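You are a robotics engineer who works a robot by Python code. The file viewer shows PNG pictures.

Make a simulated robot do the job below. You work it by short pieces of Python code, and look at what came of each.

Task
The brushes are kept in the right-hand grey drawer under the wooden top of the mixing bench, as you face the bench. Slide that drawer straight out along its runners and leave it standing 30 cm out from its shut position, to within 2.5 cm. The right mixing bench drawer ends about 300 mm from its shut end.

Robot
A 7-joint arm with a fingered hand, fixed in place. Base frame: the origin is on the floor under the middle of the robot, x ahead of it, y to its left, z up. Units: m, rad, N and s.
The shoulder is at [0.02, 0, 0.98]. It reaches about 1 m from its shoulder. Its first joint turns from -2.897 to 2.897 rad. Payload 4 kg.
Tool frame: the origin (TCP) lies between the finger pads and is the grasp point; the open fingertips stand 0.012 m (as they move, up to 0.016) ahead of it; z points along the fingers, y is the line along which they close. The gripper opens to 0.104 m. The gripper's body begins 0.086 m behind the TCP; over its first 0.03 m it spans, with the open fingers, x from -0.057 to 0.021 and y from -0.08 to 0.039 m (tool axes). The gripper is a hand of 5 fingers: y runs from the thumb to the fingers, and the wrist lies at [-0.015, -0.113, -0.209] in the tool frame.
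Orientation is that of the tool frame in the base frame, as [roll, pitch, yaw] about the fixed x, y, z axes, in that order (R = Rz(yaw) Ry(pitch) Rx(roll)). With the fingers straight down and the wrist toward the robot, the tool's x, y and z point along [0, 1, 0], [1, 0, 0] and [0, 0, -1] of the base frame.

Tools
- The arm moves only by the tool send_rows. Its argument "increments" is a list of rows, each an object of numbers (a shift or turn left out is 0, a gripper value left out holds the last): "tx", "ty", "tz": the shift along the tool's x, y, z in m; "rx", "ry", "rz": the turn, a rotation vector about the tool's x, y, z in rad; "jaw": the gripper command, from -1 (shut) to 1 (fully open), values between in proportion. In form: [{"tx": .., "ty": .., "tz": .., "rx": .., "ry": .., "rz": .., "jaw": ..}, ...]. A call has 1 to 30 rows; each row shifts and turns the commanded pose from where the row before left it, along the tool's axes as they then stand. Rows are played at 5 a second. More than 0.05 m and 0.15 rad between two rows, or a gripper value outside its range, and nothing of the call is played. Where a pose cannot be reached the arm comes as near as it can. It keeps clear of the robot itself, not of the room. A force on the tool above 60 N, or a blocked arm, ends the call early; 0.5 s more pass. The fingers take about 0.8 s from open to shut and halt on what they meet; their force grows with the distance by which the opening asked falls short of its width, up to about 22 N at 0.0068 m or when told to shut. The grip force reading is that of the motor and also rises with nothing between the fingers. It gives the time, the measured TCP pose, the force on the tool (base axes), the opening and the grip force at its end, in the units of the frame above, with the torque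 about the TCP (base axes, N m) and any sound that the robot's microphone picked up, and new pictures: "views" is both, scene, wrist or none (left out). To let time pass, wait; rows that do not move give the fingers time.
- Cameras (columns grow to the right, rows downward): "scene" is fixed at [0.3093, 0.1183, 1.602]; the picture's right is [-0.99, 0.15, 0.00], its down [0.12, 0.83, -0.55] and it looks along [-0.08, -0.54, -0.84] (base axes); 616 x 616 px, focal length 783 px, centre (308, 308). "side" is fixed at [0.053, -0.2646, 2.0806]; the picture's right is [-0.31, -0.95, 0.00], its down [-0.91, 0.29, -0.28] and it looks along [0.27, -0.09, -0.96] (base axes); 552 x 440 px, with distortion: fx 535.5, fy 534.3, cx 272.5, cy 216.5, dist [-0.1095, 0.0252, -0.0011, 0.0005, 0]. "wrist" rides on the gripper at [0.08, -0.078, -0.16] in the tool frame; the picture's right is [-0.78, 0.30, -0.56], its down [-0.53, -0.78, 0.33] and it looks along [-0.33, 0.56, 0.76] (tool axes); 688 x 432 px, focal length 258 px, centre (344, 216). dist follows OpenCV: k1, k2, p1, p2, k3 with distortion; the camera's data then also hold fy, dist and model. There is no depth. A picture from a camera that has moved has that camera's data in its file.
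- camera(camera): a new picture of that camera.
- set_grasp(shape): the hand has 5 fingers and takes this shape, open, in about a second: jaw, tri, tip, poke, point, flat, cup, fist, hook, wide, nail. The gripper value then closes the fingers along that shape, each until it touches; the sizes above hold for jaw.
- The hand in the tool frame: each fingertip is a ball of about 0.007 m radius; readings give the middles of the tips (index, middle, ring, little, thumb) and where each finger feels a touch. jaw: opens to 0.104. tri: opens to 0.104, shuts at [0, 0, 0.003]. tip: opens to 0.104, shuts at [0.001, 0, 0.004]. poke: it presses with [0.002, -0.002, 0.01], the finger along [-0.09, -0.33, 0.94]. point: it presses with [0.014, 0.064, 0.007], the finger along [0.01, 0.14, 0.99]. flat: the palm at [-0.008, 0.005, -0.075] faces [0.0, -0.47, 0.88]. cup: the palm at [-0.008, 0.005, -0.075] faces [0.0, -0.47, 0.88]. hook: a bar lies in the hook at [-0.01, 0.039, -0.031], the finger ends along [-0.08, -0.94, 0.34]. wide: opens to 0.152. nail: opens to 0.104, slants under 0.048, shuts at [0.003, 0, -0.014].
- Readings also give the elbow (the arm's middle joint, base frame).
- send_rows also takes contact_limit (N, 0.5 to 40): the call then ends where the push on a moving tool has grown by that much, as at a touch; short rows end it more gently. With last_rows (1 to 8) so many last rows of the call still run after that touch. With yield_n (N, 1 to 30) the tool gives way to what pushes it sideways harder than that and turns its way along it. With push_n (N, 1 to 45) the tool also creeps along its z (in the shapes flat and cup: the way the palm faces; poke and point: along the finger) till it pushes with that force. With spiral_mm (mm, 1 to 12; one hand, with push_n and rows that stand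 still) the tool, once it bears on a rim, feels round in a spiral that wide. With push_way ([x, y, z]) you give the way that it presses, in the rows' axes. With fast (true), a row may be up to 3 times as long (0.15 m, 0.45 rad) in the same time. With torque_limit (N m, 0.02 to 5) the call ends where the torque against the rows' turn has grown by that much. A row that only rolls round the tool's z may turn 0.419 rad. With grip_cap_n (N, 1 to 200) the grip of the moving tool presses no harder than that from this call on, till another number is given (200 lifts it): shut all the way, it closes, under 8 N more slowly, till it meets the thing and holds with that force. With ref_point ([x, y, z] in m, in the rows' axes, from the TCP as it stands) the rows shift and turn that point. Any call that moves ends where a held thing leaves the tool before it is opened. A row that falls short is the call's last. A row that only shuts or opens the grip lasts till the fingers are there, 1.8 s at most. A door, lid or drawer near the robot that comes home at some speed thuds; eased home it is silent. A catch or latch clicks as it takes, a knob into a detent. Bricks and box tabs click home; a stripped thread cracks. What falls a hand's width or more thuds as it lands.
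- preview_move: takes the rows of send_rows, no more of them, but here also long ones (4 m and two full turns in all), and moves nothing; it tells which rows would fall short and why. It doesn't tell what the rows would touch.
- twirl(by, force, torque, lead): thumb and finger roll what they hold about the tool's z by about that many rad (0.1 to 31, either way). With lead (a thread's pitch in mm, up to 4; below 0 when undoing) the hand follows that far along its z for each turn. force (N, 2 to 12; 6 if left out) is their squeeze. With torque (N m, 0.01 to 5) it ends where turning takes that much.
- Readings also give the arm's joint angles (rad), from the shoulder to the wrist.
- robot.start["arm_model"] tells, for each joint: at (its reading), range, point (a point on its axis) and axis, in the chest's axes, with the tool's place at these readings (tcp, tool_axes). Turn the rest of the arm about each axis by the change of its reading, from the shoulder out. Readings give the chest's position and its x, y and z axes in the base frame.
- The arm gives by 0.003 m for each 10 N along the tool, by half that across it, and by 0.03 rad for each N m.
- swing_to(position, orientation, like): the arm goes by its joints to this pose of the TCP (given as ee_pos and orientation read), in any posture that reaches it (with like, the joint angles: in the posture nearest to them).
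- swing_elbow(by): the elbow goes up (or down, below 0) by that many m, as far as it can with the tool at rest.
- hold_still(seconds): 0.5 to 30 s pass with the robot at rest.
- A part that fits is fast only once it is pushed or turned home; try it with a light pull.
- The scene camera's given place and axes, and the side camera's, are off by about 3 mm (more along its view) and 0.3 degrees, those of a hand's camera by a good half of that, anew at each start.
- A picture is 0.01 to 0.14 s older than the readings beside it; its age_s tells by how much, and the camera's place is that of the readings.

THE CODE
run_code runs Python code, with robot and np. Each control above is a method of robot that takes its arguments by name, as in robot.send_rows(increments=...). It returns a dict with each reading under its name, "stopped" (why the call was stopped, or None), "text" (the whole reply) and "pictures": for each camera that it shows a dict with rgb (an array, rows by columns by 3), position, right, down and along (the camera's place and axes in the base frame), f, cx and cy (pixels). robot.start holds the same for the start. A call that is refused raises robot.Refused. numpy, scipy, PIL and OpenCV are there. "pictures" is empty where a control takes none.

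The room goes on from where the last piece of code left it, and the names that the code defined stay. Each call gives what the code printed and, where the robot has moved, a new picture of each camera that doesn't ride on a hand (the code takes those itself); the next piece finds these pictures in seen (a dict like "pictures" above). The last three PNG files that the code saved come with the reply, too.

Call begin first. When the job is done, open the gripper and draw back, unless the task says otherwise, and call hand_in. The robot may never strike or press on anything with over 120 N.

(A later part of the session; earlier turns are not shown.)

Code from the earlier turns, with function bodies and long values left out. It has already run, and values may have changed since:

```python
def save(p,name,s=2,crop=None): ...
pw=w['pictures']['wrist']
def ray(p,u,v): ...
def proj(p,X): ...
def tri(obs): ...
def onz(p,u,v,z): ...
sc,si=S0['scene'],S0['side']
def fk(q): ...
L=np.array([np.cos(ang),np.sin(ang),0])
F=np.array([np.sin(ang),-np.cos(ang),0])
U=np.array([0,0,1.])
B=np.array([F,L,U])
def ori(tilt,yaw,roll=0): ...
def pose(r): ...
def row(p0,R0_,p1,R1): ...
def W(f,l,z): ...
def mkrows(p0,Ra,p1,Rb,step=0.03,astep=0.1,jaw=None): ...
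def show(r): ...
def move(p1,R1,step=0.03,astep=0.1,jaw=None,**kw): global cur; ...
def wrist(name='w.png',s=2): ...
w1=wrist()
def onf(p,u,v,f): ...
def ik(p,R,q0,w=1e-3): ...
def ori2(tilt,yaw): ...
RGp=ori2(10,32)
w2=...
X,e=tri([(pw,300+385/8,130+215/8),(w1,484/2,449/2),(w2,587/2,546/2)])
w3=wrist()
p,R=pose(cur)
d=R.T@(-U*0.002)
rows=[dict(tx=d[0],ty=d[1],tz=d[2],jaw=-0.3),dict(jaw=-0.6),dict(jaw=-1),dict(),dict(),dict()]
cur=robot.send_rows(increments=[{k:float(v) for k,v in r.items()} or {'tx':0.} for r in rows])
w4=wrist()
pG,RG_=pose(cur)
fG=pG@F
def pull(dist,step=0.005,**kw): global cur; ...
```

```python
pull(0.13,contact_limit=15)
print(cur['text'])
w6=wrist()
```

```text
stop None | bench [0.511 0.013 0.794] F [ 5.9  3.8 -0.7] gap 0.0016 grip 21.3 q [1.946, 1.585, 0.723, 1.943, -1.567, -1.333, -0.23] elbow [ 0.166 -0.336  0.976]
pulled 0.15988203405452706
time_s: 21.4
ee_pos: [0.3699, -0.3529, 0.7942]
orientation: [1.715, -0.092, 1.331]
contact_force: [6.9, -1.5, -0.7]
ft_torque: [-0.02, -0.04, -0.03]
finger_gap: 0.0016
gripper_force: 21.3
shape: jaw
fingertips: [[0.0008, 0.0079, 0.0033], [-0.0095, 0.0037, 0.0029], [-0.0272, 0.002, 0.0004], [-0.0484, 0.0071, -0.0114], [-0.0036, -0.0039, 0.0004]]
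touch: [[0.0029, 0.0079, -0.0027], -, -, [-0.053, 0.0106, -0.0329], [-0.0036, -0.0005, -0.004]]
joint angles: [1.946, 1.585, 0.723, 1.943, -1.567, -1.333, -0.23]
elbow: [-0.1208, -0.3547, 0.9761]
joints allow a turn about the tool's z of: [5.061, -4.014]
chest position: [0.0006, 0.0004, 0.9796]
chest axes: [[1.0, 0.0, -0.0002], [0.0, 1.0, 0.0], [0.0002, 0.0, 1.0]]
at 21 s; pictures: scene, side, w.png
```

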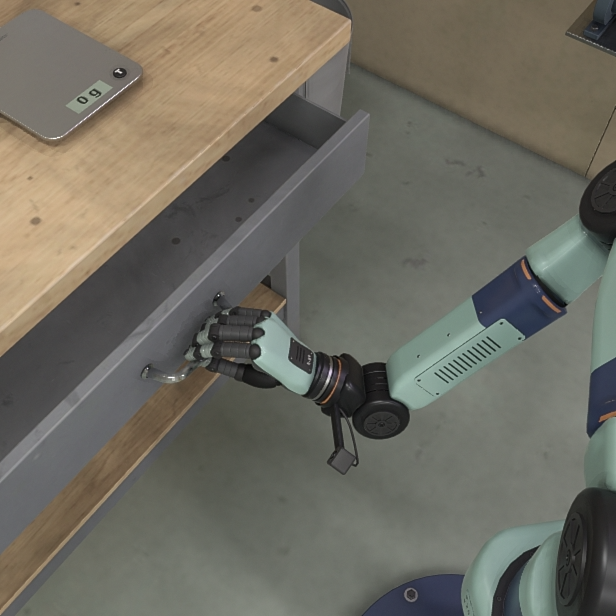

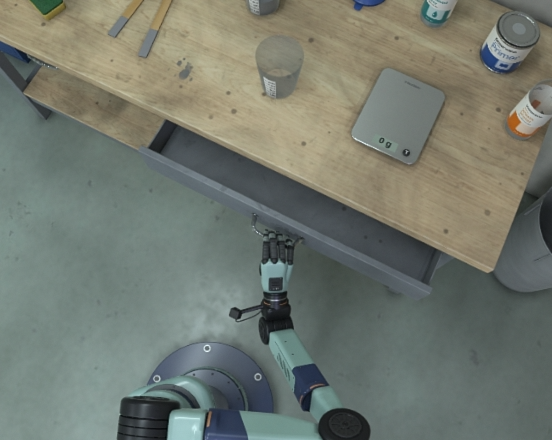

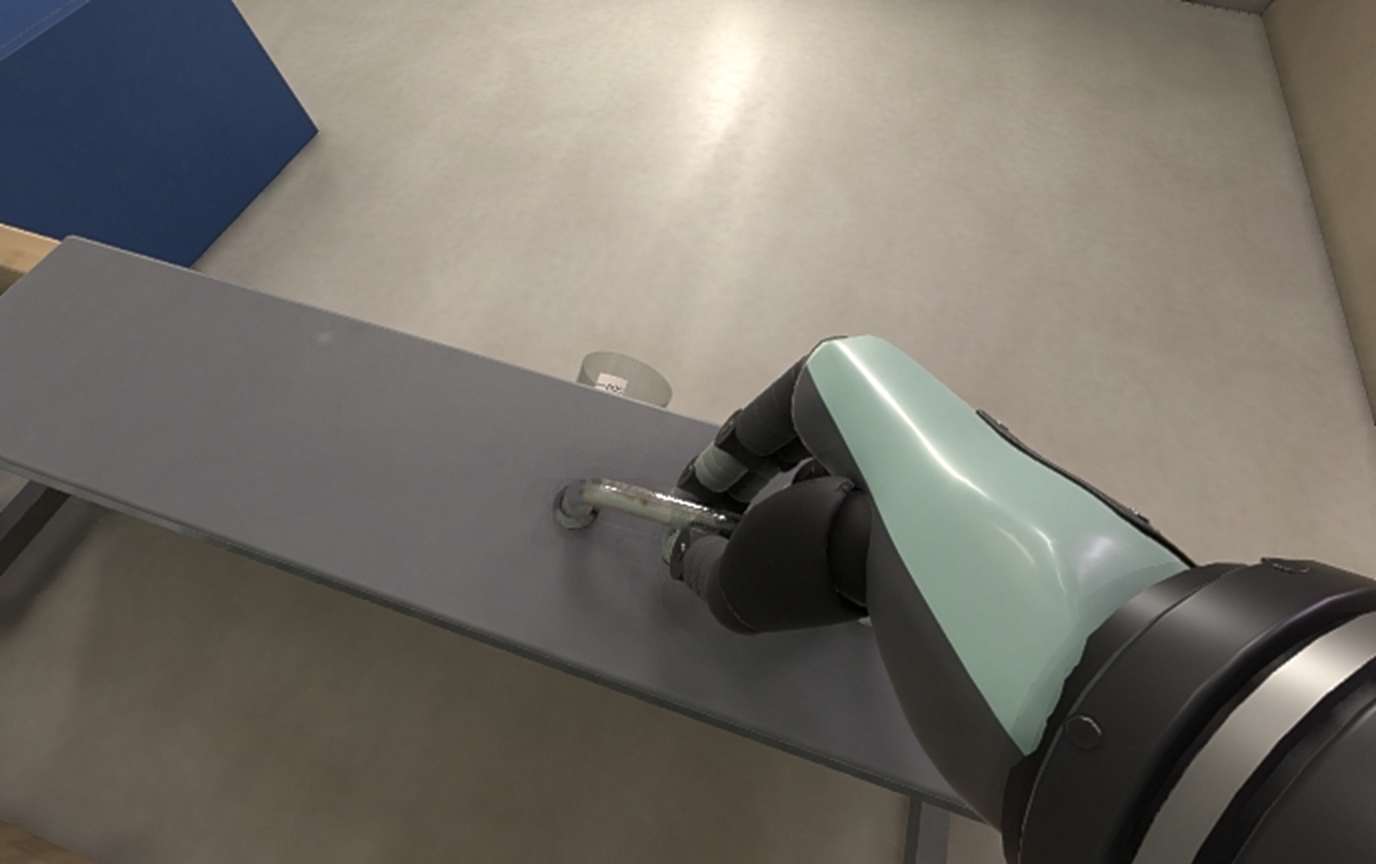

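```python
p,R=pose(cur)
t=robot.preview_move(increments=[row(p,R,p-F*0.02,R)]*10)['text'];print(t)
if t.startswith('every') or 'row 10' in t[:30] or 'row 9' in t[:30]:
    pull(0.11,contact_limit=12)
    print(cur['text'])
    w7=wrist()
```

```text
every row is in reach
fingertips at the last pose, as now bent (base frame): [[0.23, -0.212, 0.802], [0.225, -0.221, 0.797], [0.22, -0.237, 0.794], [0.204, -0.256, 0.798], [0.225, -0.214, 0.79]]
stop None | bench [0.402 0.012 0.792] F [4.8 4.5 3.1] gap 0.0009 grip 21.8 q [2.11, 1.566, 0.543, 2.161, -1.737, -1.426, -0.342] elbow [ 0.109 -0.351  0.982]
pulled 0.2689858299306401
time_s: 26.2
ee_pos: [0.2921, -0.2764, 0.7925]
orientation: [1.715, -0.092, 1.331]
contact_force: [6.6, -0.2, 3.1]
ft_torque: [-0.02, 0.08, 0.03]
finger_gap: 0.0009
gripper_force: 21.8
shape: jaw
fingertips: [[0.0008, 0.0079, 0.0033], [-0.0114, 0.0047, 0.002], [-0.0272, 0.002, 0.0004], [-0.0484, 0.0071, -0.0114], [-0.0039, -0.0031, 0.0017]]
touch: [[0.003, 0.0079, -0.0036], -, -, [-0.0534, 0.0105, -0.0334], [-0.0048, 0.0002, -0.0041]]
joint angles: [2.11, 1.566, 0.543, 2.161, -1.737, -1.426, -0.342]
elbow: [-0.1719, -0.3254, 0.9821]
joints allow a turn about the tool's z of: [0.698, -3.84]
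chest position: [0.0005, 0.0004, 0.9796]
chest axes: [[1.0, 0.0, -0.0001], [0.0, 1.0, 0.0], [0.0001, 0.0, 1.0]]
at 26 s; pictures: scene, side, w.png
```

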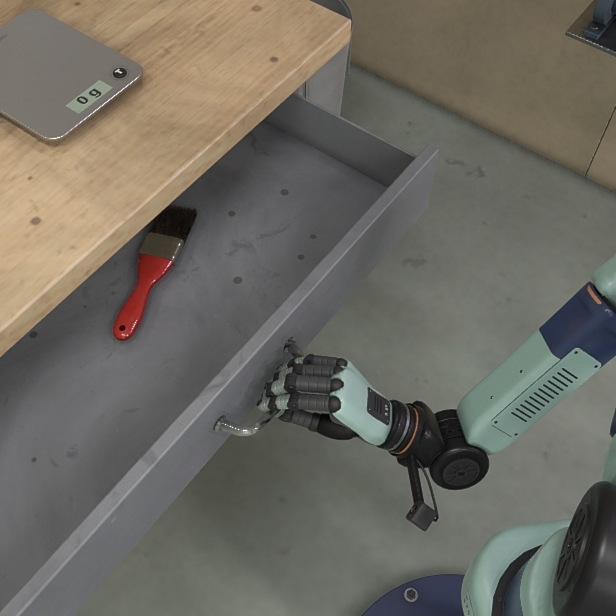

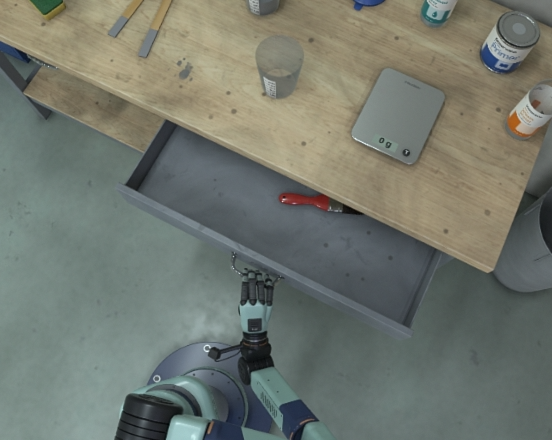

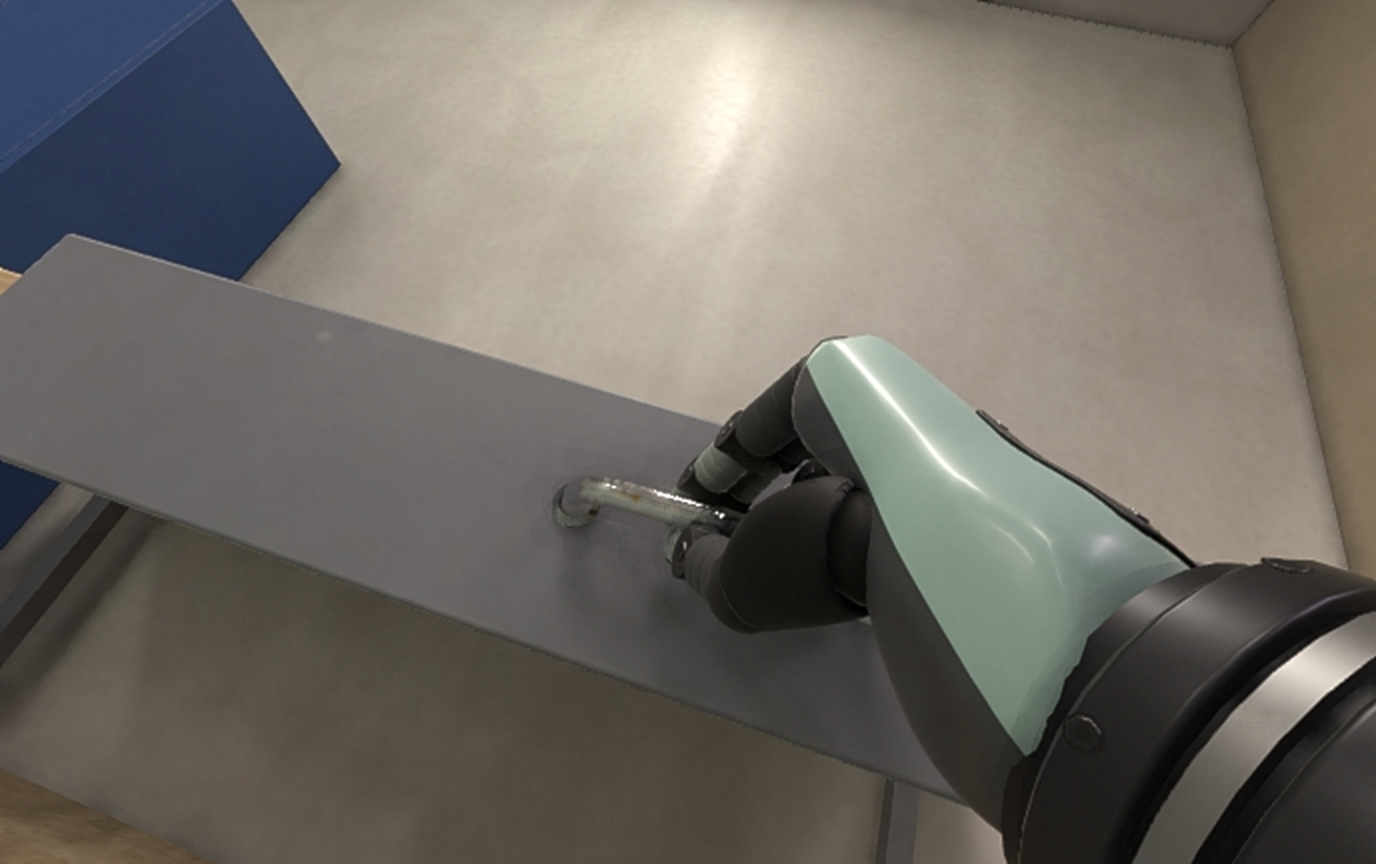

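```python
pull(0.031,step=0.002,contact_limit=8)
print(cur['text'])
w8=wrist()
```

```text
stop stopped in row 6: the force on the tool changed by as much as was asked; the commanded pose now lies on the row's line, as far along as the tool got | bench [0.393 0.012 0.793] F [-6.1 -1.  -0.4] gap 0.0004 grip 21.6 q [2.121, 1.564, 0.524, 2.171, -1.752, -1.438, -0.347] elbow [ 0.105 -0.35   0.983]
pulled 0.2782490821399737
time_s: 27.9
ee_pos: [0.2856, -0.2698, 0.7931]
orientation: [1.715, -0.094, 1.331]
contact_force: [-5.0, 3.6, -0.4]
ft_torque: [-0.03, -0.08, -0.11]
finger_gap: 0.0004
gripper_force: 21.6
shape: jaw
fingertips: [[0.0056, 0.0046, 0.003], [-0.0108, 0.0065, 0.0027], [-0.027, 0.0002, -0.0004], [-0.0425, 0.0034, -0.0122], [-0.0038, 0.0008, -0.0013]]
touch: [[0.0091, 0.0073, -0.0134], -, [-0.0313, -0.0018, 0.0063], -, [-0.0003, -0.0025, -0.021]]
joint angles: [2.121, 1.564, 0.524, 2.171, -1.752, -1.438, -0.347]
elbow: [-0.1747, -0.3212, 0.9826]
joints allow a turn about the tool's z of: [0.698, -3.84]
chest position: [0.0003, 0.0005, 0.9796]
chest axes: [[1.0, 0.0, 0.0001], [0.0, 1.0, -0.0001], [-0.0001, 0.0001, 1.0]]
stopped in row 6: the force on the tool changed by as much as was asked; the commanded pose now lies on the row's line, as far along as the tool got
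at 28 s; pictures: scene, side, w.png
```

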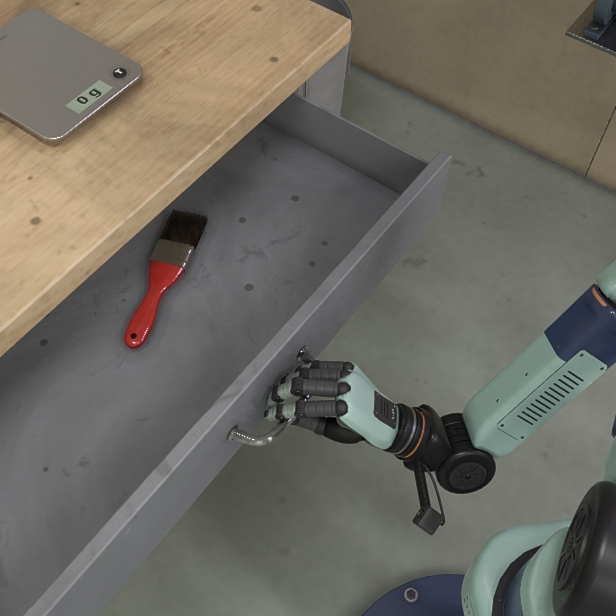

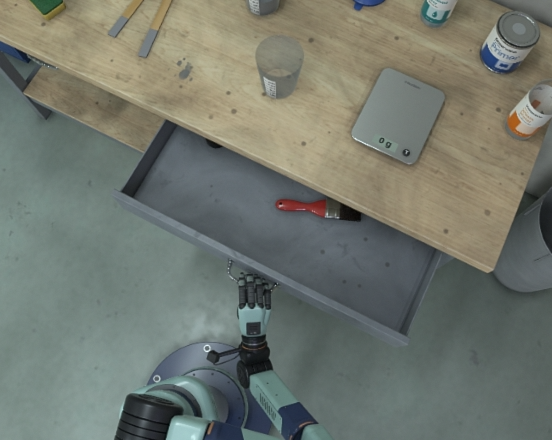

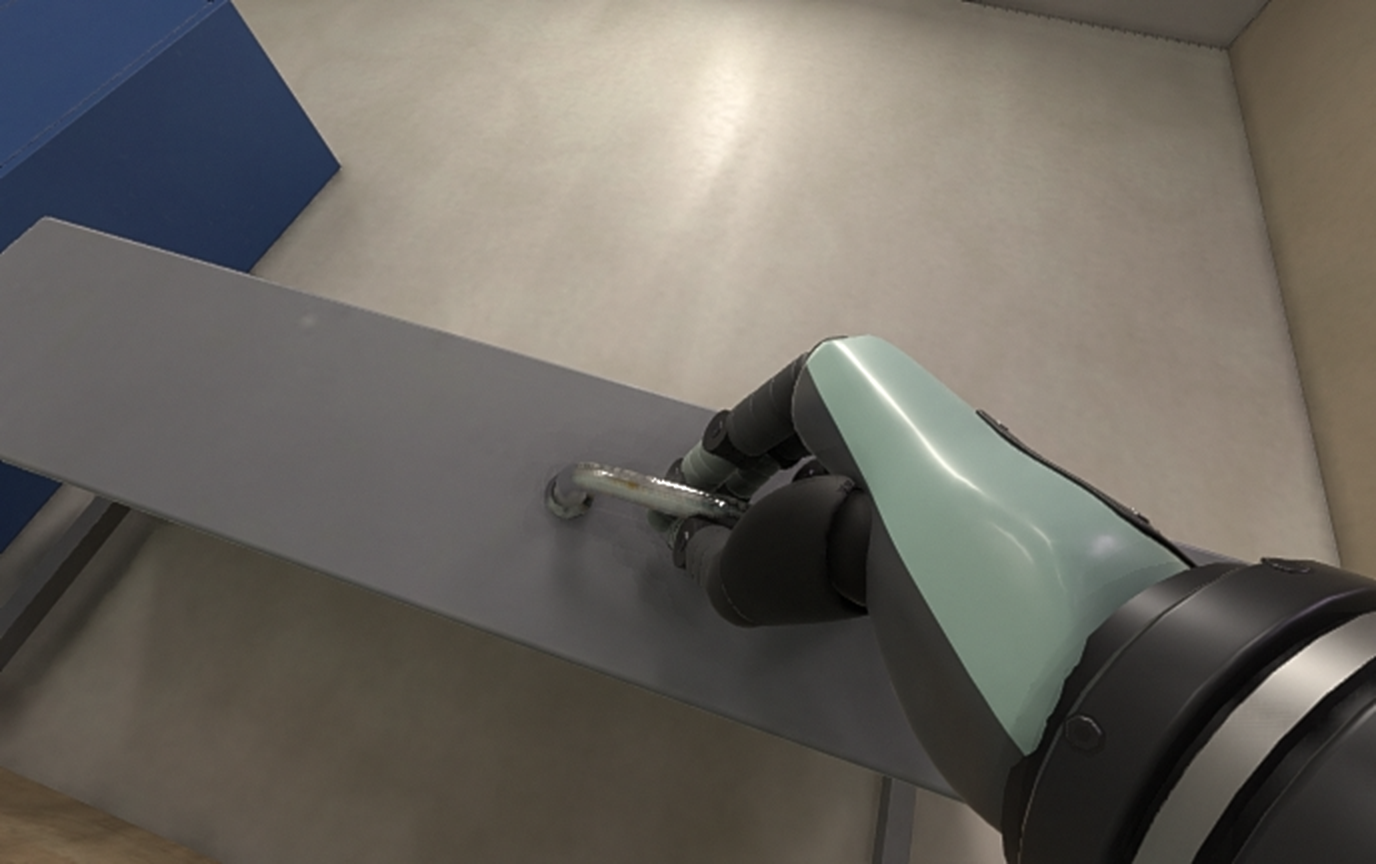

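```python
def onl(p,u,v,l):
    o,d=ray(p,u,v);return B@(o+d*(l-o@L)/(d@L))
def bz(p,u,v,z): return B@onz(p,u,v,z)
for nm,w,c in [('w2 shut',w2,(170,318)),('w4 shut',w4,(64,238)),('w7',w7,(72,234)),('w8',w8,(46,217))]:
    print(nm,onl(w,c[0]/2,c[1]/2,0.398),bz(w,c[0]/2,c[1]/2,0.856))
sc8=seen['scene'];si8=seen['side']
X,e=tri([(sc8,451,156),(si8,408,340)]);print('right corner',B@X,e)
X,e=tri([(w8,23,108.5),(si8,112,193)]);print('left corner',B@X,e)
X,e=tri([(w8,284,248.5),(sc8,232,434),(si8,230,262)]);print('L foot',B@X,e)
save(sc8,'a.png',5,(190,310,410,480))
save(si8,'b.png',4,(90,110,460,370))
```

```text
w2 shut [0.705 0.398 0.856] [0.706 0.399 0.856]
w4 shut [0.705 0.398 0.857] [0.703 0.394 0.856]
w7 [0.436 0.398 0.859] [0.429 0.386 0.856]
w8 [0.415 0.398 0.858] [0.412 0.392 0.856]
right corner [ 0.421 -0.393  0.853] [0.001956124360721375, 0.0019561243607212823]
left corner [0.413 0.39  0.856] [0.002119413495746337, 0.002119413495746436]
L foot [0.412 0.062 0.796] [0.0014872285041381775, 0.005686409636659698, 0.005645162268617183]
at 28 s; pictures: a.png, b.png
```

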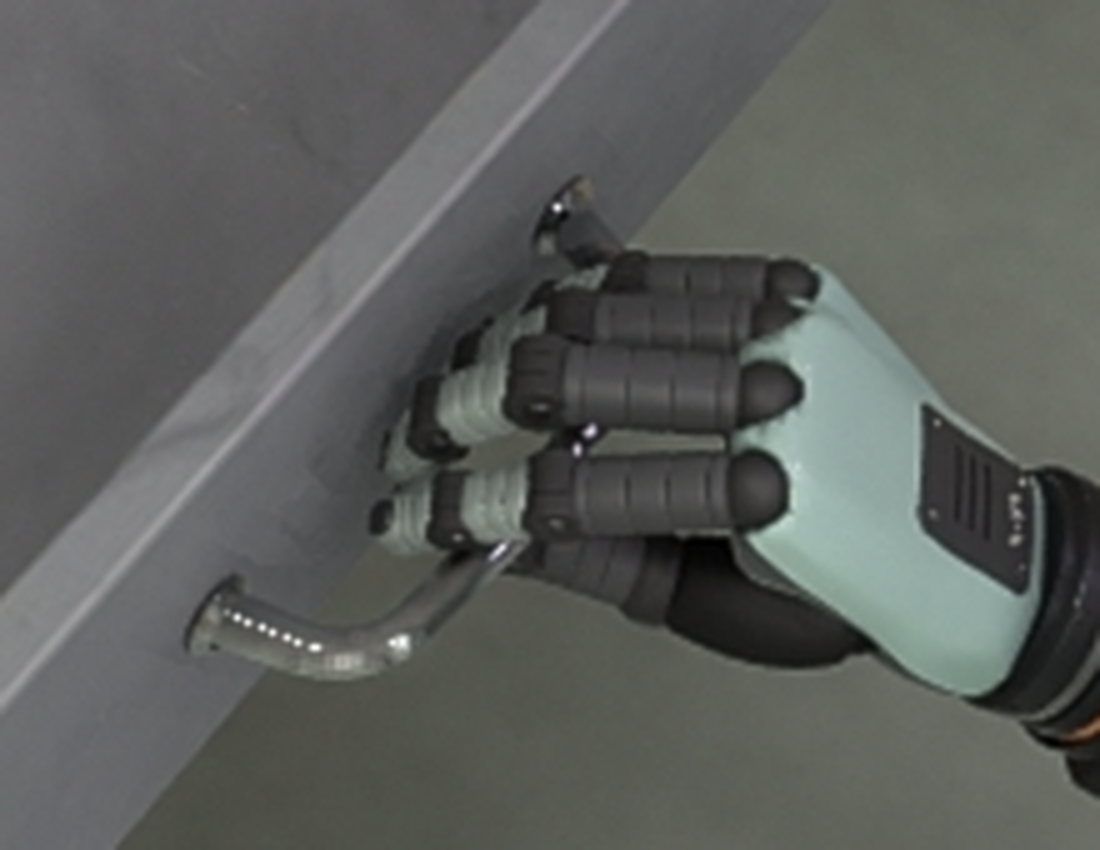

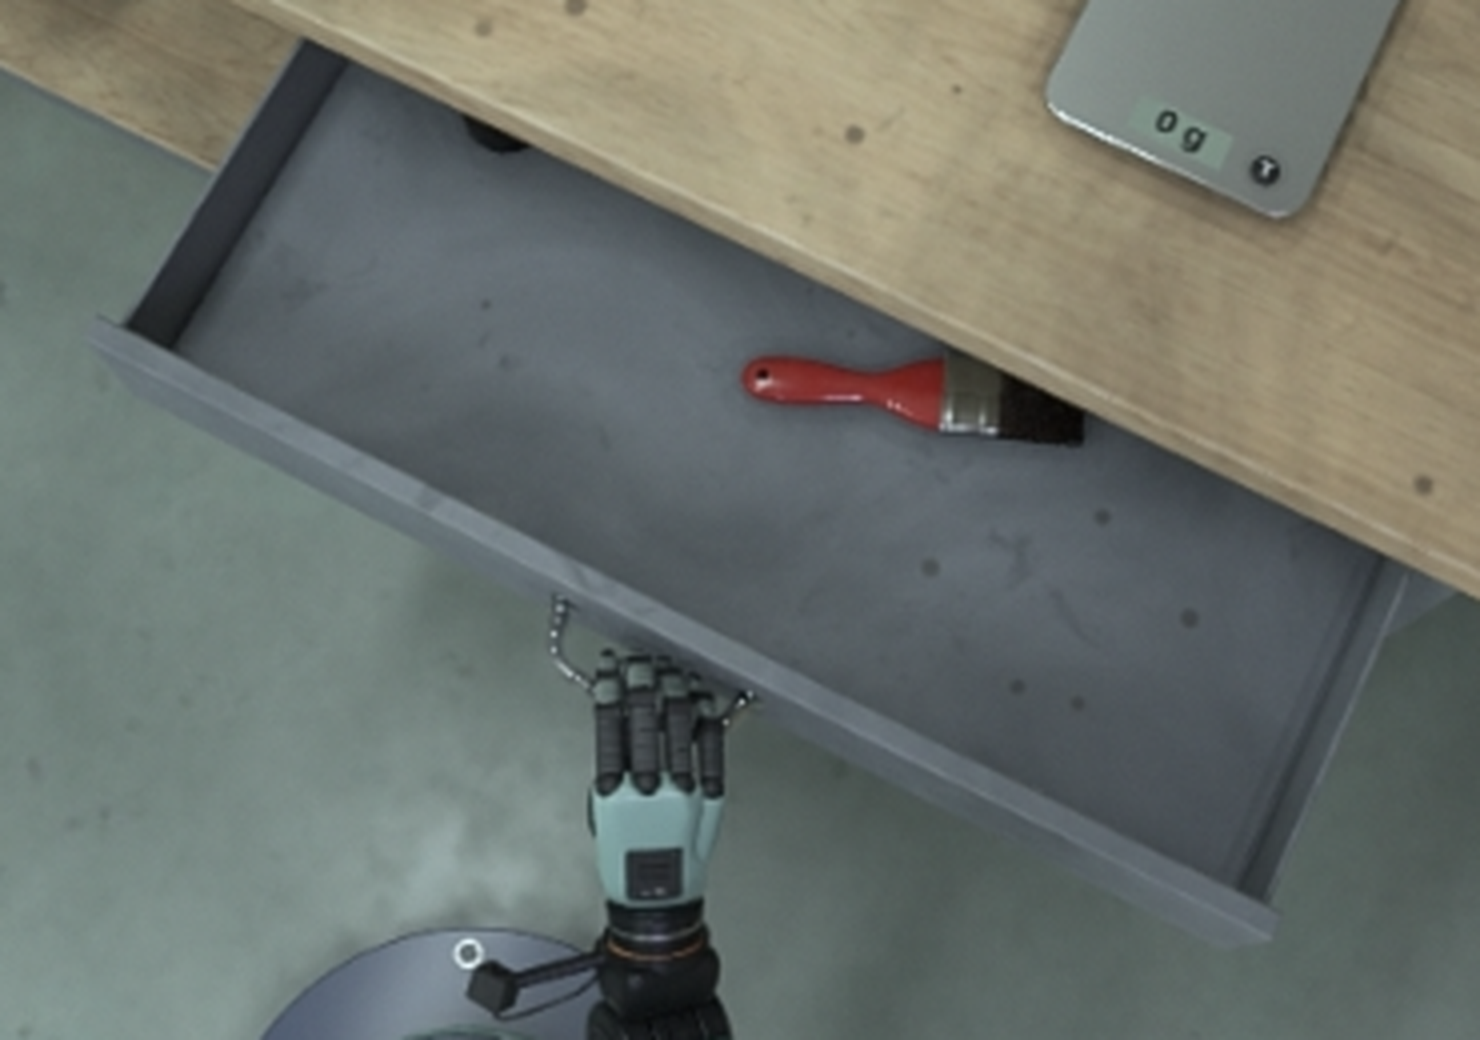

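```python
pull(0.008,step=0.002,contact_limit=18)
print(cur['text'])
w9=wrist()
```

```text
stop None | bench [0.388 0.011 0.793] F [ 7.1 -1.3  1.5] gap 0.0 grip 21.5 q [2.126, 1.562, 0.511, 2.178, -1.763, -1.445, -0.353] elbow [ 0.101 -0.352  0.985]
pulled 0.28333838231825675
time_s: 29.4
ee_pos: [0.2815, -0.2667, 0.793]
orientation: [1.716, -0.091, 1.334]
contact_force: [4.1, -6.0, 1.5]
ft_torque: [0.01, 0.04, 0.08]
finger_gap: 0.0
gripper_force: 21.5
shape: jaw
fingertips: [[0.0053, 0.0048, 0.005], [-0.0113, 0.0072, 0.0038], [-0.0273, 0.0004, -0.0004], [-0.0434, 0.002, -0.013], [-0.0033, 0.0016, -0.0009]]
touch: [[0.0083, 0.0082, -0.0123], -, [-0.0312, -0.001, 0.0077], [-0.0503, 0.0097, -0.0413], [-0.0008, -0.0017, -0.0209]]
joint angles: [2.126, 1.562, 0.511, 2.178, -1.763, -1.445, -0.353]
elbow: [-0.178, -0.3199, 0.9852]
joints allow a turn about the tool's z of: [0.524, -3.84]
chest position: [0.0005, 0.0003, 0.9796]
chest axes: [[1.0, 0.0, -0.0001], [0.0, 1.0, 0.0001], [0.0001, -0.0001, 1.0]]
at 29 s; pictures: scene, side, w.png
```

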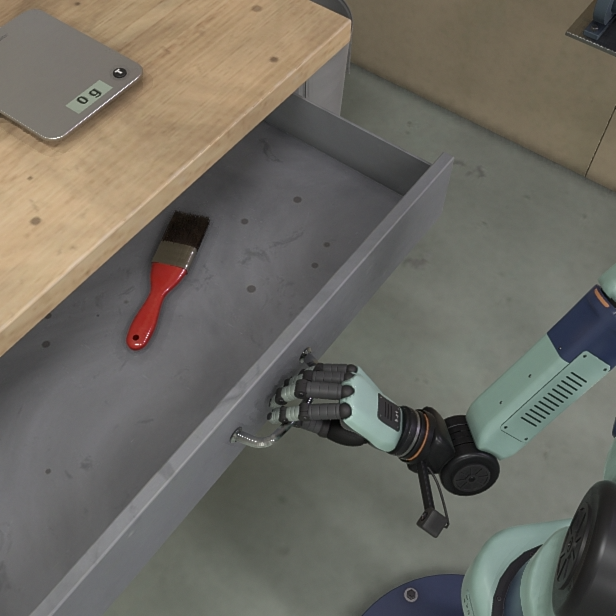

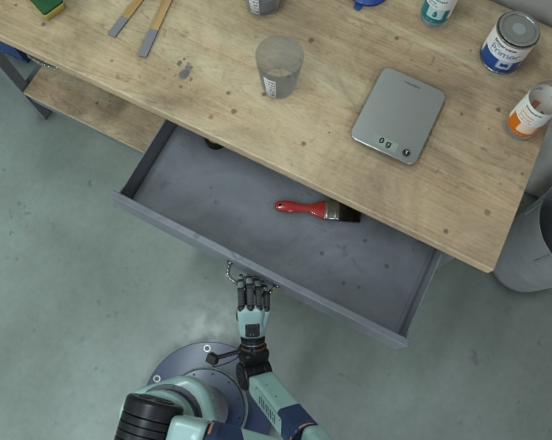

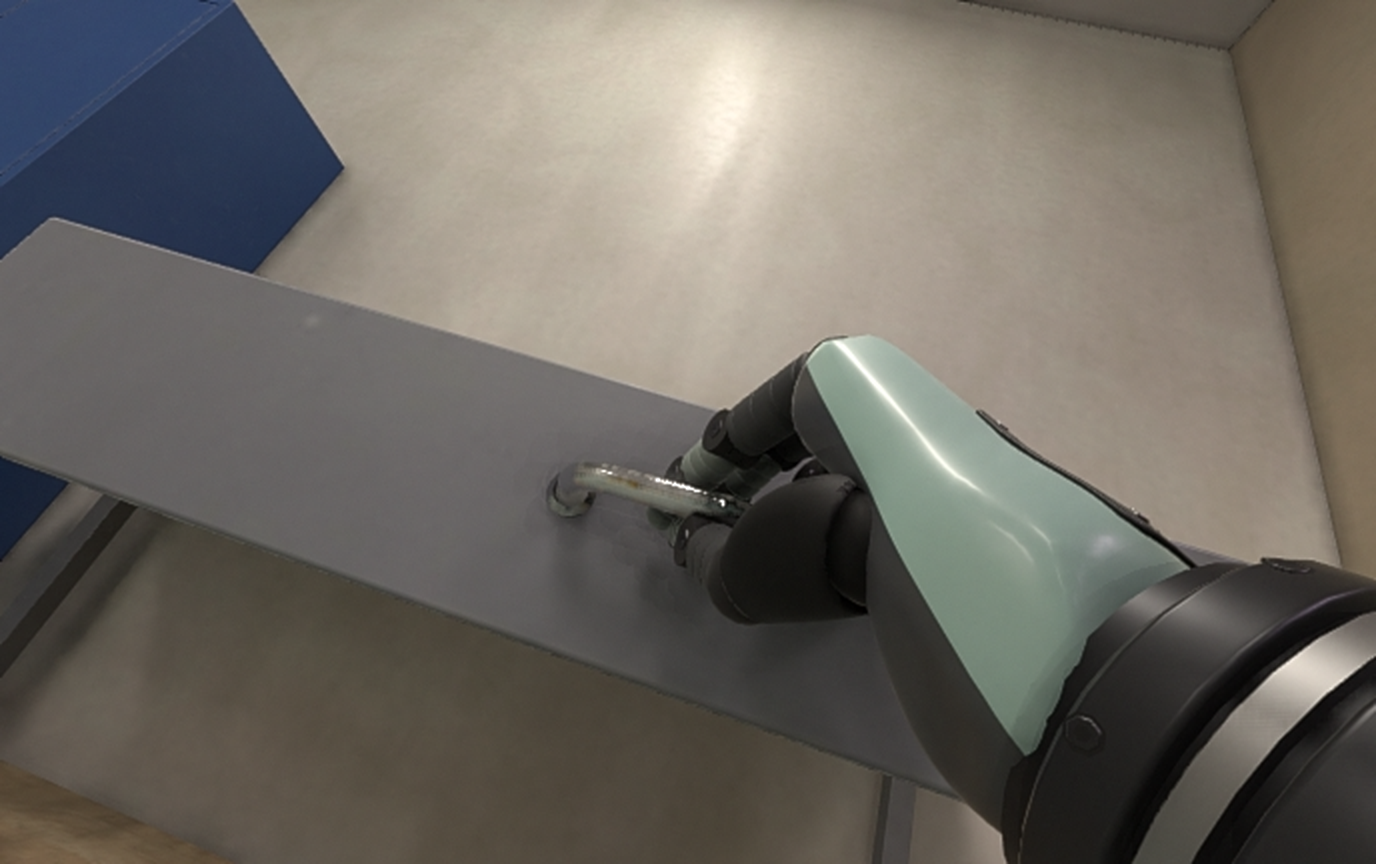

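```python
pull(0.006,step=0.002,contact_limit=15)
cur=robot.send_rows(increments=[dict(jaw=j) for j in (-0.85,-0.7,-0.55,-0.4,-0.25,-0.1,0.05,0.05,0.05)])
show(cur);print(cur['text'])
w10=wrist()
p,R=pose(cur)
pa=p-F*0.06-L*0.025
print(robot.preview_move(increments=mkrows(p,R,pa,R,0.01))['text'])
```

```text
stop None | bench [0.381 0.012 0.793] F [5.1 1.4 0.3] gap 0.0 grip 22.2 q [2.135, 1.559, 0.497, 2.189, -1.775, -1.452, -0.358] elbow [ 0.098 -0.358  0.982]
pulled 0.28998738472211744
stop None | bench [0.38  0.011 0.793] F [-3.7  0.5 -0.7] gap 0.0546 grip 0.1 q [2.138, 1.564, 0.494, 2.19, -1.78, -1.456, -0.365] elbow [ 0.098 -0.357  0.984]
time_s: 35.3
ee_pos: [0.2759, -0.2618, 0.7931]
orientation: [1.711, -0.091, 1.33]
contact_force: [-2.3, 3.0, -0.7]
mean force: [-2.84, 3.0, -1.5]
ft_torque: [-0.12, -0.09, -0.08]
finger_gap: 0.0546
gripper_force: 0.1
shape: jaw
fingertips: [[0.0057, 0.0344, 0.0042], [-0.0119, 0.035, 0.004], [-0.0279, 0.0367, 0.0006], [-0.0427, 0.0366, -0.012], [0.0003, -0.036, 0.0033]]
touch: [-, -, [-0.0319, 0.0385, 0.0073], -, -]
joint angles: [2.138, 1.564, 0.494, 2.19, -1.78, -1.456, -0.365]
elbow: [-0.1836, -0.3213, 0.9845]
joints allow a turn about the tool's z of: [0.524, -3.84]
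chest position: [0.0003, 0.0005, 0.9796]
chest axes: [[1.0, 0.0, 0.0001], [0.0, 1.0, -0.0001], [-0.0001, 0.0001, 1.0]]
every row is in reach
fingertips at the last pose, as now bent (base frame): [[0.224, -0.236, 0.827], [0.22, -0.253, 0.827], [0.213, -0.268, 0.828], [0.198, -0.28, 0.828], [0.214, -0.233, 0.759]]
at 35 s; pictures: scene, side, w.png
```

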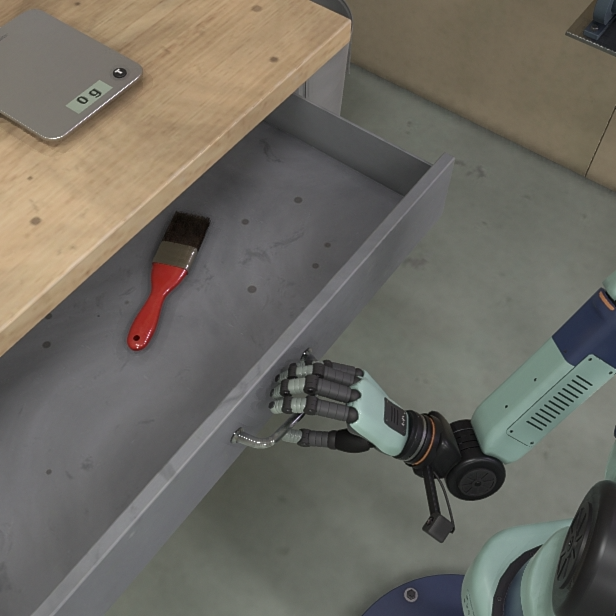

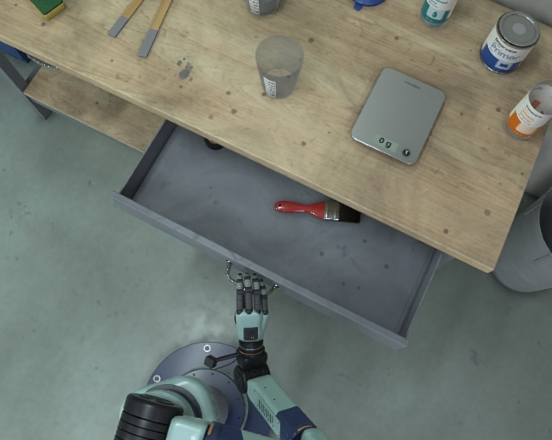

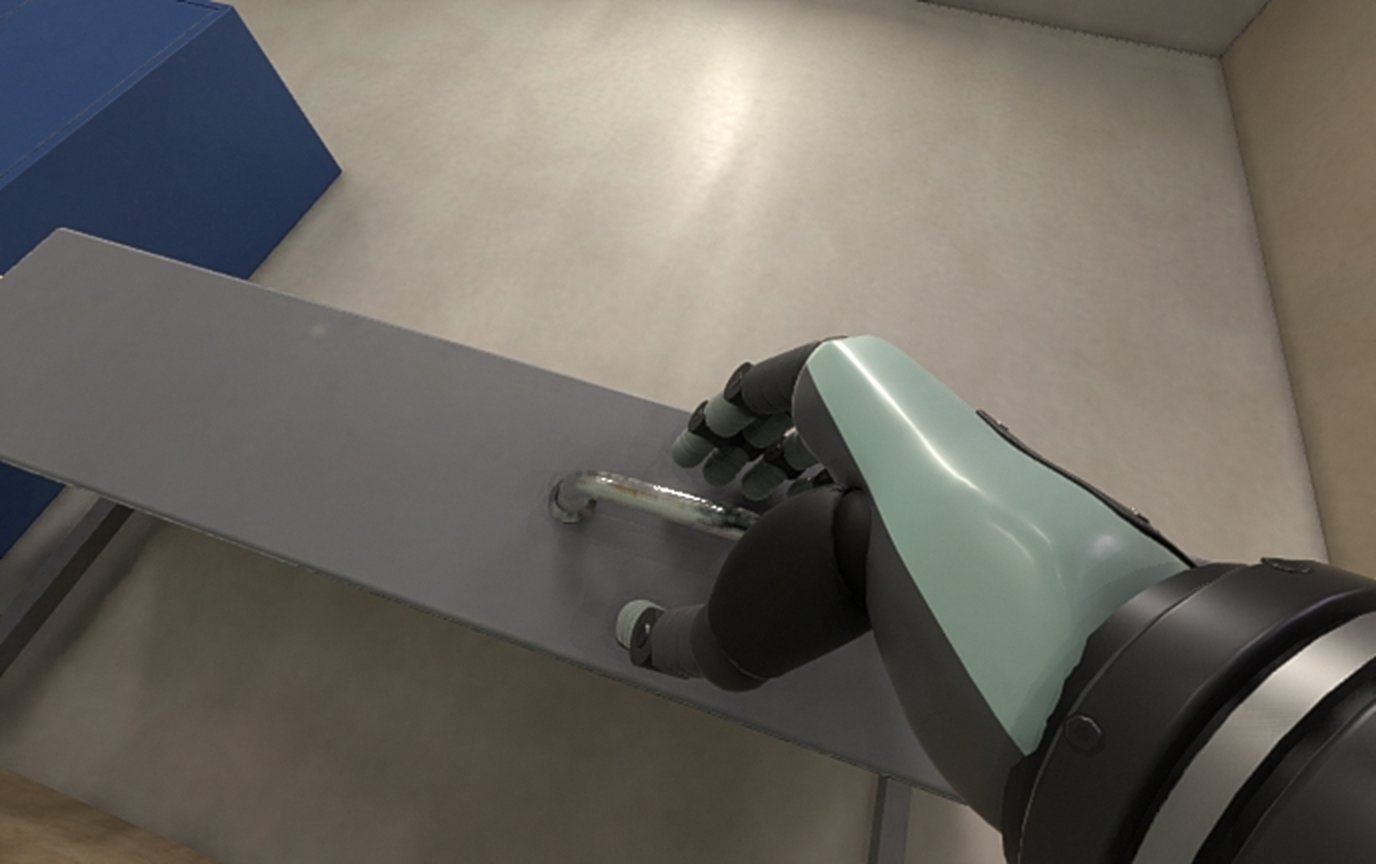

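```python
move(pa,R,step=0.006)
print(cur['text'])
p,R=pose(cur)
pb=W(0.29,-0.12,0.80)
pc2=W(0.29,-0.16,0.95)
print(robot.preview_move(increments=mkrows(p,R,pb,R,0.02)+mkrows(pb,R,pc2,R,0.02))['text'])
w11=wrist()
```

```text
stop None | bench [ 0.32  -0.014  0.795] F [0.3 0.  0.4] gap 0.0546 grip 0.1 q [2.246, 1.499, 0.346, 2.241, -1.932, -1.541, -0.335] elbow [ 0.056 -0.363  1.007]
time_s: 38.0
ee_pos: [0.2156, -0.2367, 0.7954]
orientation: [1.716, -0.093, 1.333]
contact_force: [0.2, -0.2, 0.4]
ft_torque: [0.0, 0.0, -0.02]
finger_gap: 0.0546
gripper_force: 0.1
shape: jaw
fingertips: [[0.0057, 0.0344, 0.0042], [-0.0119, 0.035, 0.004], [-0.0284, 0.0345, 0.0002], [-0.0427, 0.0366, -0.012], [0.0003, -0.036, 0.0033]]
joint angles: [2.246, 1.499, 0.346, 2.241, -1.932, -1.541, -0.335]
elbow: [-0.2181, -0.2959, 1.0066]
joints allow a turn about the tool's z of: [0.175, -3.142]
chest position: [0.0004, 0.0004, 0.9796]
chest axes: [[1.0, 0.0, 0.0], [0.0, 1.0, 0.0], [0.0, 0.0, 1.0]]
every row is in reach
fingertips at the last pose, as now bent (base frame): [[0.1, -0.318, 0.981], [0.096, -0.335, 0.981], [0.088, -0.35, 0.98], [0.073, -0.362, 0.982], [0.089, -0.315, 0.913]]
at 38 s; pictures: scene, side, w.png
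```

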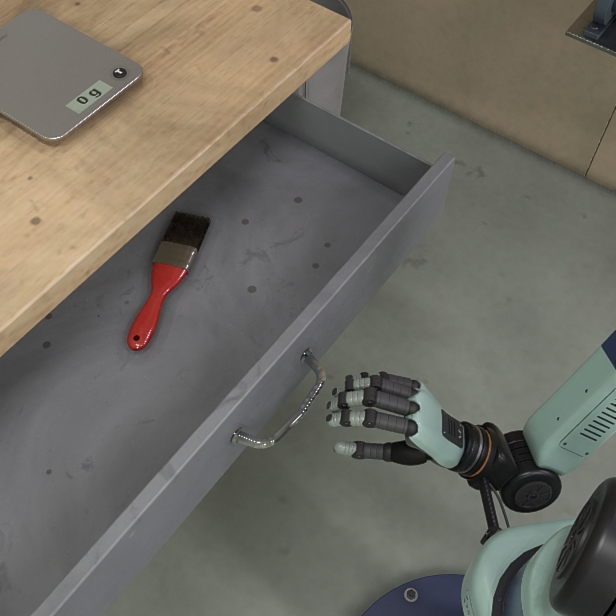

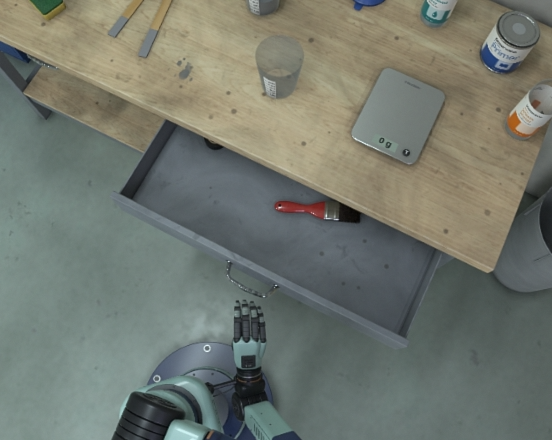

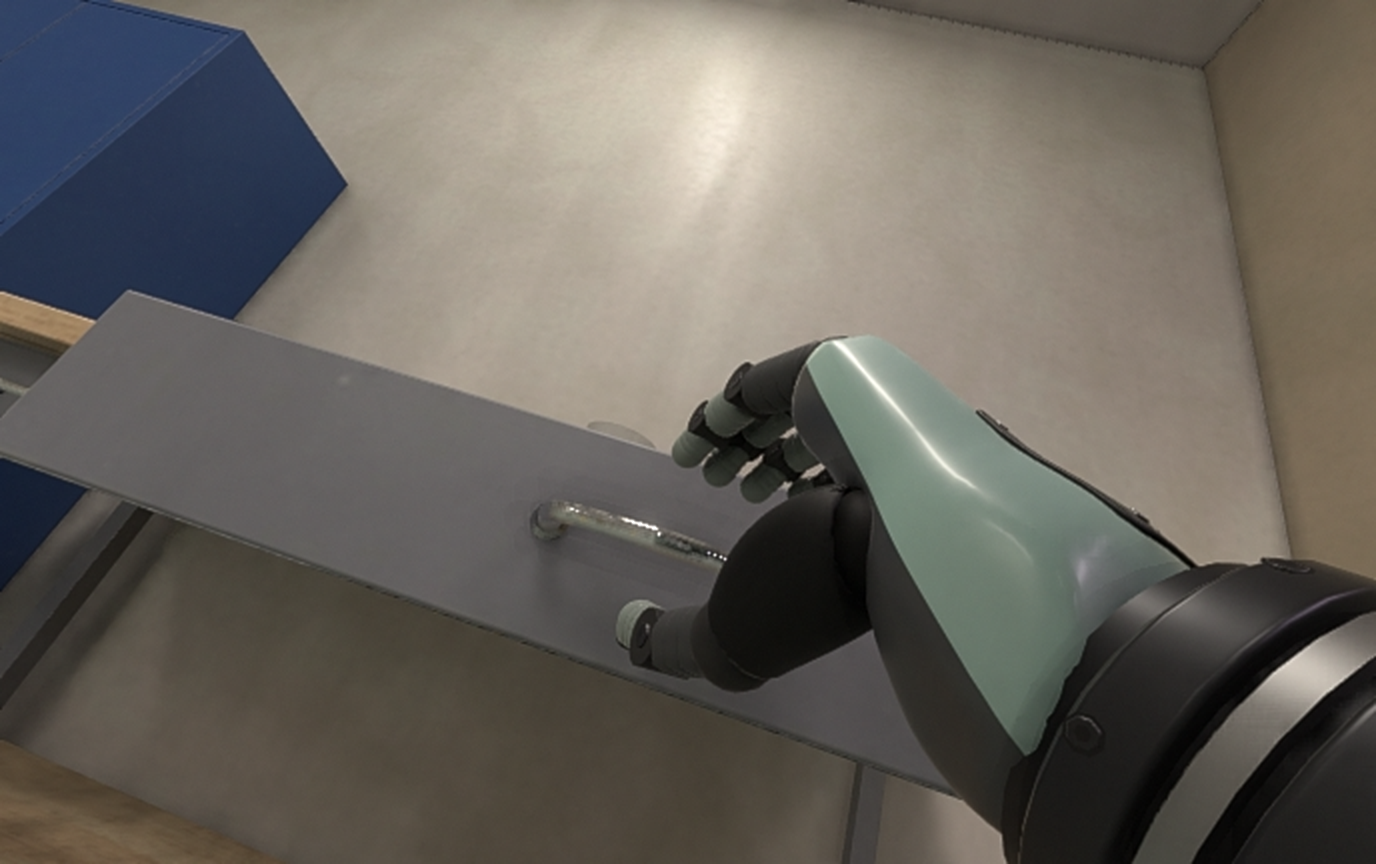

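```python
s=seen['scene']
print('wall foot',bz(s,352,68,0),bz(s,612,190,0))
print('corner w11',onl(w11,129/2,290/2,0.398),'foot',onl(w11,545/2,522/2,0.0625))
p,R=pose(cur)
pb=W(0.30,-0.11,0.80)
q,e=ik(pb,R,np.array(cur['joint angles']));print(q,e,B@fk(q)[2][3])
move(pb,R,step=0.012,jaw=1,contact_limit=6)
print(cur['text'])
cur=robot.hold_still(seconds=2)
w12=wrist()
```

```text
wall foot [ 1.177 -1.321  0.   ] [ 0.329 -1.337  0.   ]
corner w11 [0.41  0.398 0.859] foot [0.403 0.062 0.795]
[ 2.334  1.343  0.29   2.111 -1.988 -1.691 -0.065] 1.899019849923458e-06 [ 0.023 -0.355  1.065]
stop None | bench [ 0.299 -0.11   0.799] F [-0.6 -0.9 -0.7] gap 0.1034 grip 0.0 q [2.332, 1.349, 0.283, 2.11, -1.993, -1.695, -0.073] elbow [ 0.026 -0.357  1.063]
time_s: 42.4
ee_pos: [0.1325, -0.2894, 0.799]
orientation: [1.715, -0.093, 1.333]
contact_force: [-1.0, -0.2, -0.7]
ft_torque: [0.02, -0.02, 0.01]
finger_gap: 0.1034
gripper_force: 0.0
shape: jaw
fingertips: [[0.0056, 0.0575, 0.0032], [-0.0108, 0.0593, 0.0043], [-0.0278, 0.0598, -0.0005], [-0.0425, 0.0569, -0.0191], [0.0, -0.0598, 0.0022]]
joint angles: [2.332, 1.349, 0.283, 2.11, -1.993, -1.695, -0.073]
elbow: [-0.2348, -0.2703, 1.0626]
joints allow a turn about the tool's z of: [0.873, -3.142]
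chest position: [0.0004, 0.0004, 0.9796]
chest axes: [[1.0, 0.0, 0.0], [0.0, 1.0, 0.0], [0.0, 0.0, 1.0]]
at 44 s; pictures: scene, side, w.png
```

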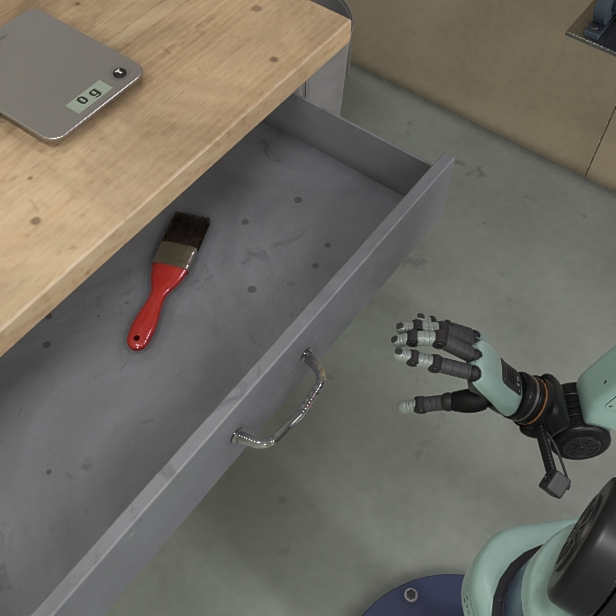

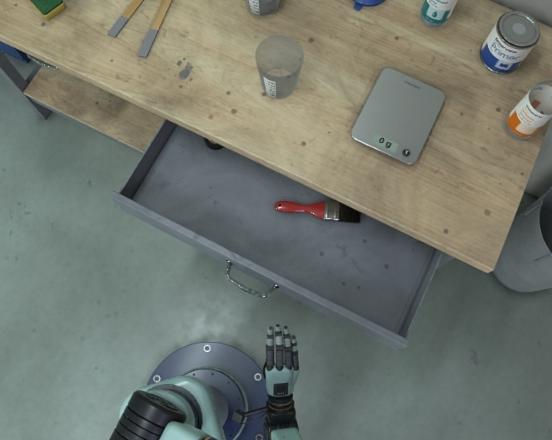

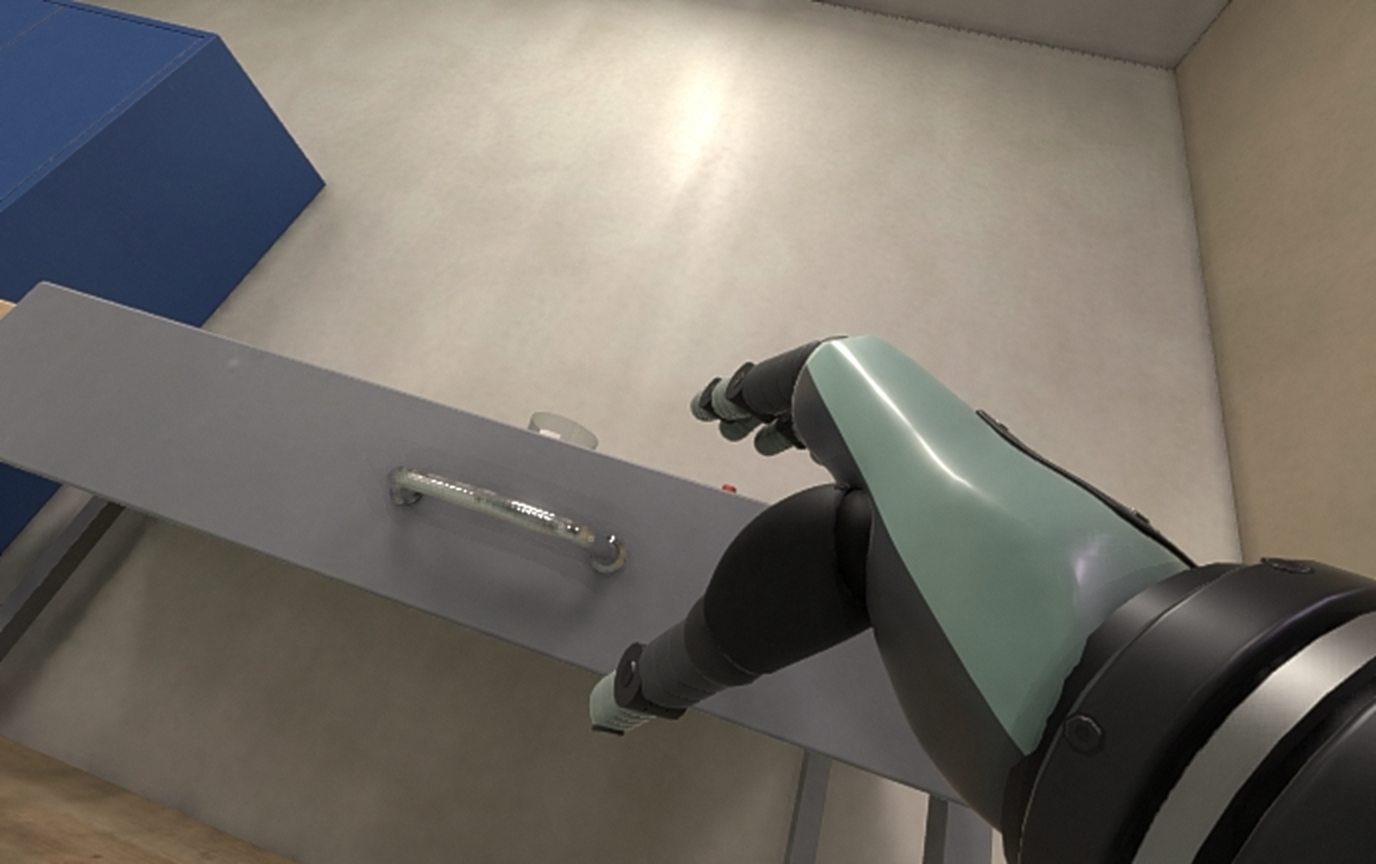

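```python
s=seen['scene'];d=seen['side']
X,e=tri([(w11,545/2,522/2),(w12,405/2,486/2),(w10,570/2,500/2)]);print('L foot now',B@X,e,'travel',0.7057-X@F)
print('wrist corner travel',0.705-onl(w12,43/2,282/2,0.398)[0])
a=bz(sc,40+540/8,220+555/8,0.798);b=bz(s,299,417,0.798);print('scene bar',a,b,a[0]-b[0])
a=bz(si,260+400/10,150+360/10,0.798);b=bz(d,245,289,0.798);print('side bar',a,b,a[0]-b[0])
```

```text
L foot now [0.403 0.062 0.797] [0.0018695178680970179, 0.0022553160466447174, 0.0010647700062375463] travel 0.30302019118747214
wrist corner travel 0.2960142898287879
scene bar [0.666 0.008 0.798] [0.369 0.004 0.798] 0.2962762725525411
side bar [ 0.66  -0.003  0.798] [ 0.364 -0.003  0.798] 0.29594452766344853
at 44 s; pictures: none, as the robot has not moved
```

Request:
hand_in()

```text
Handed in.
```

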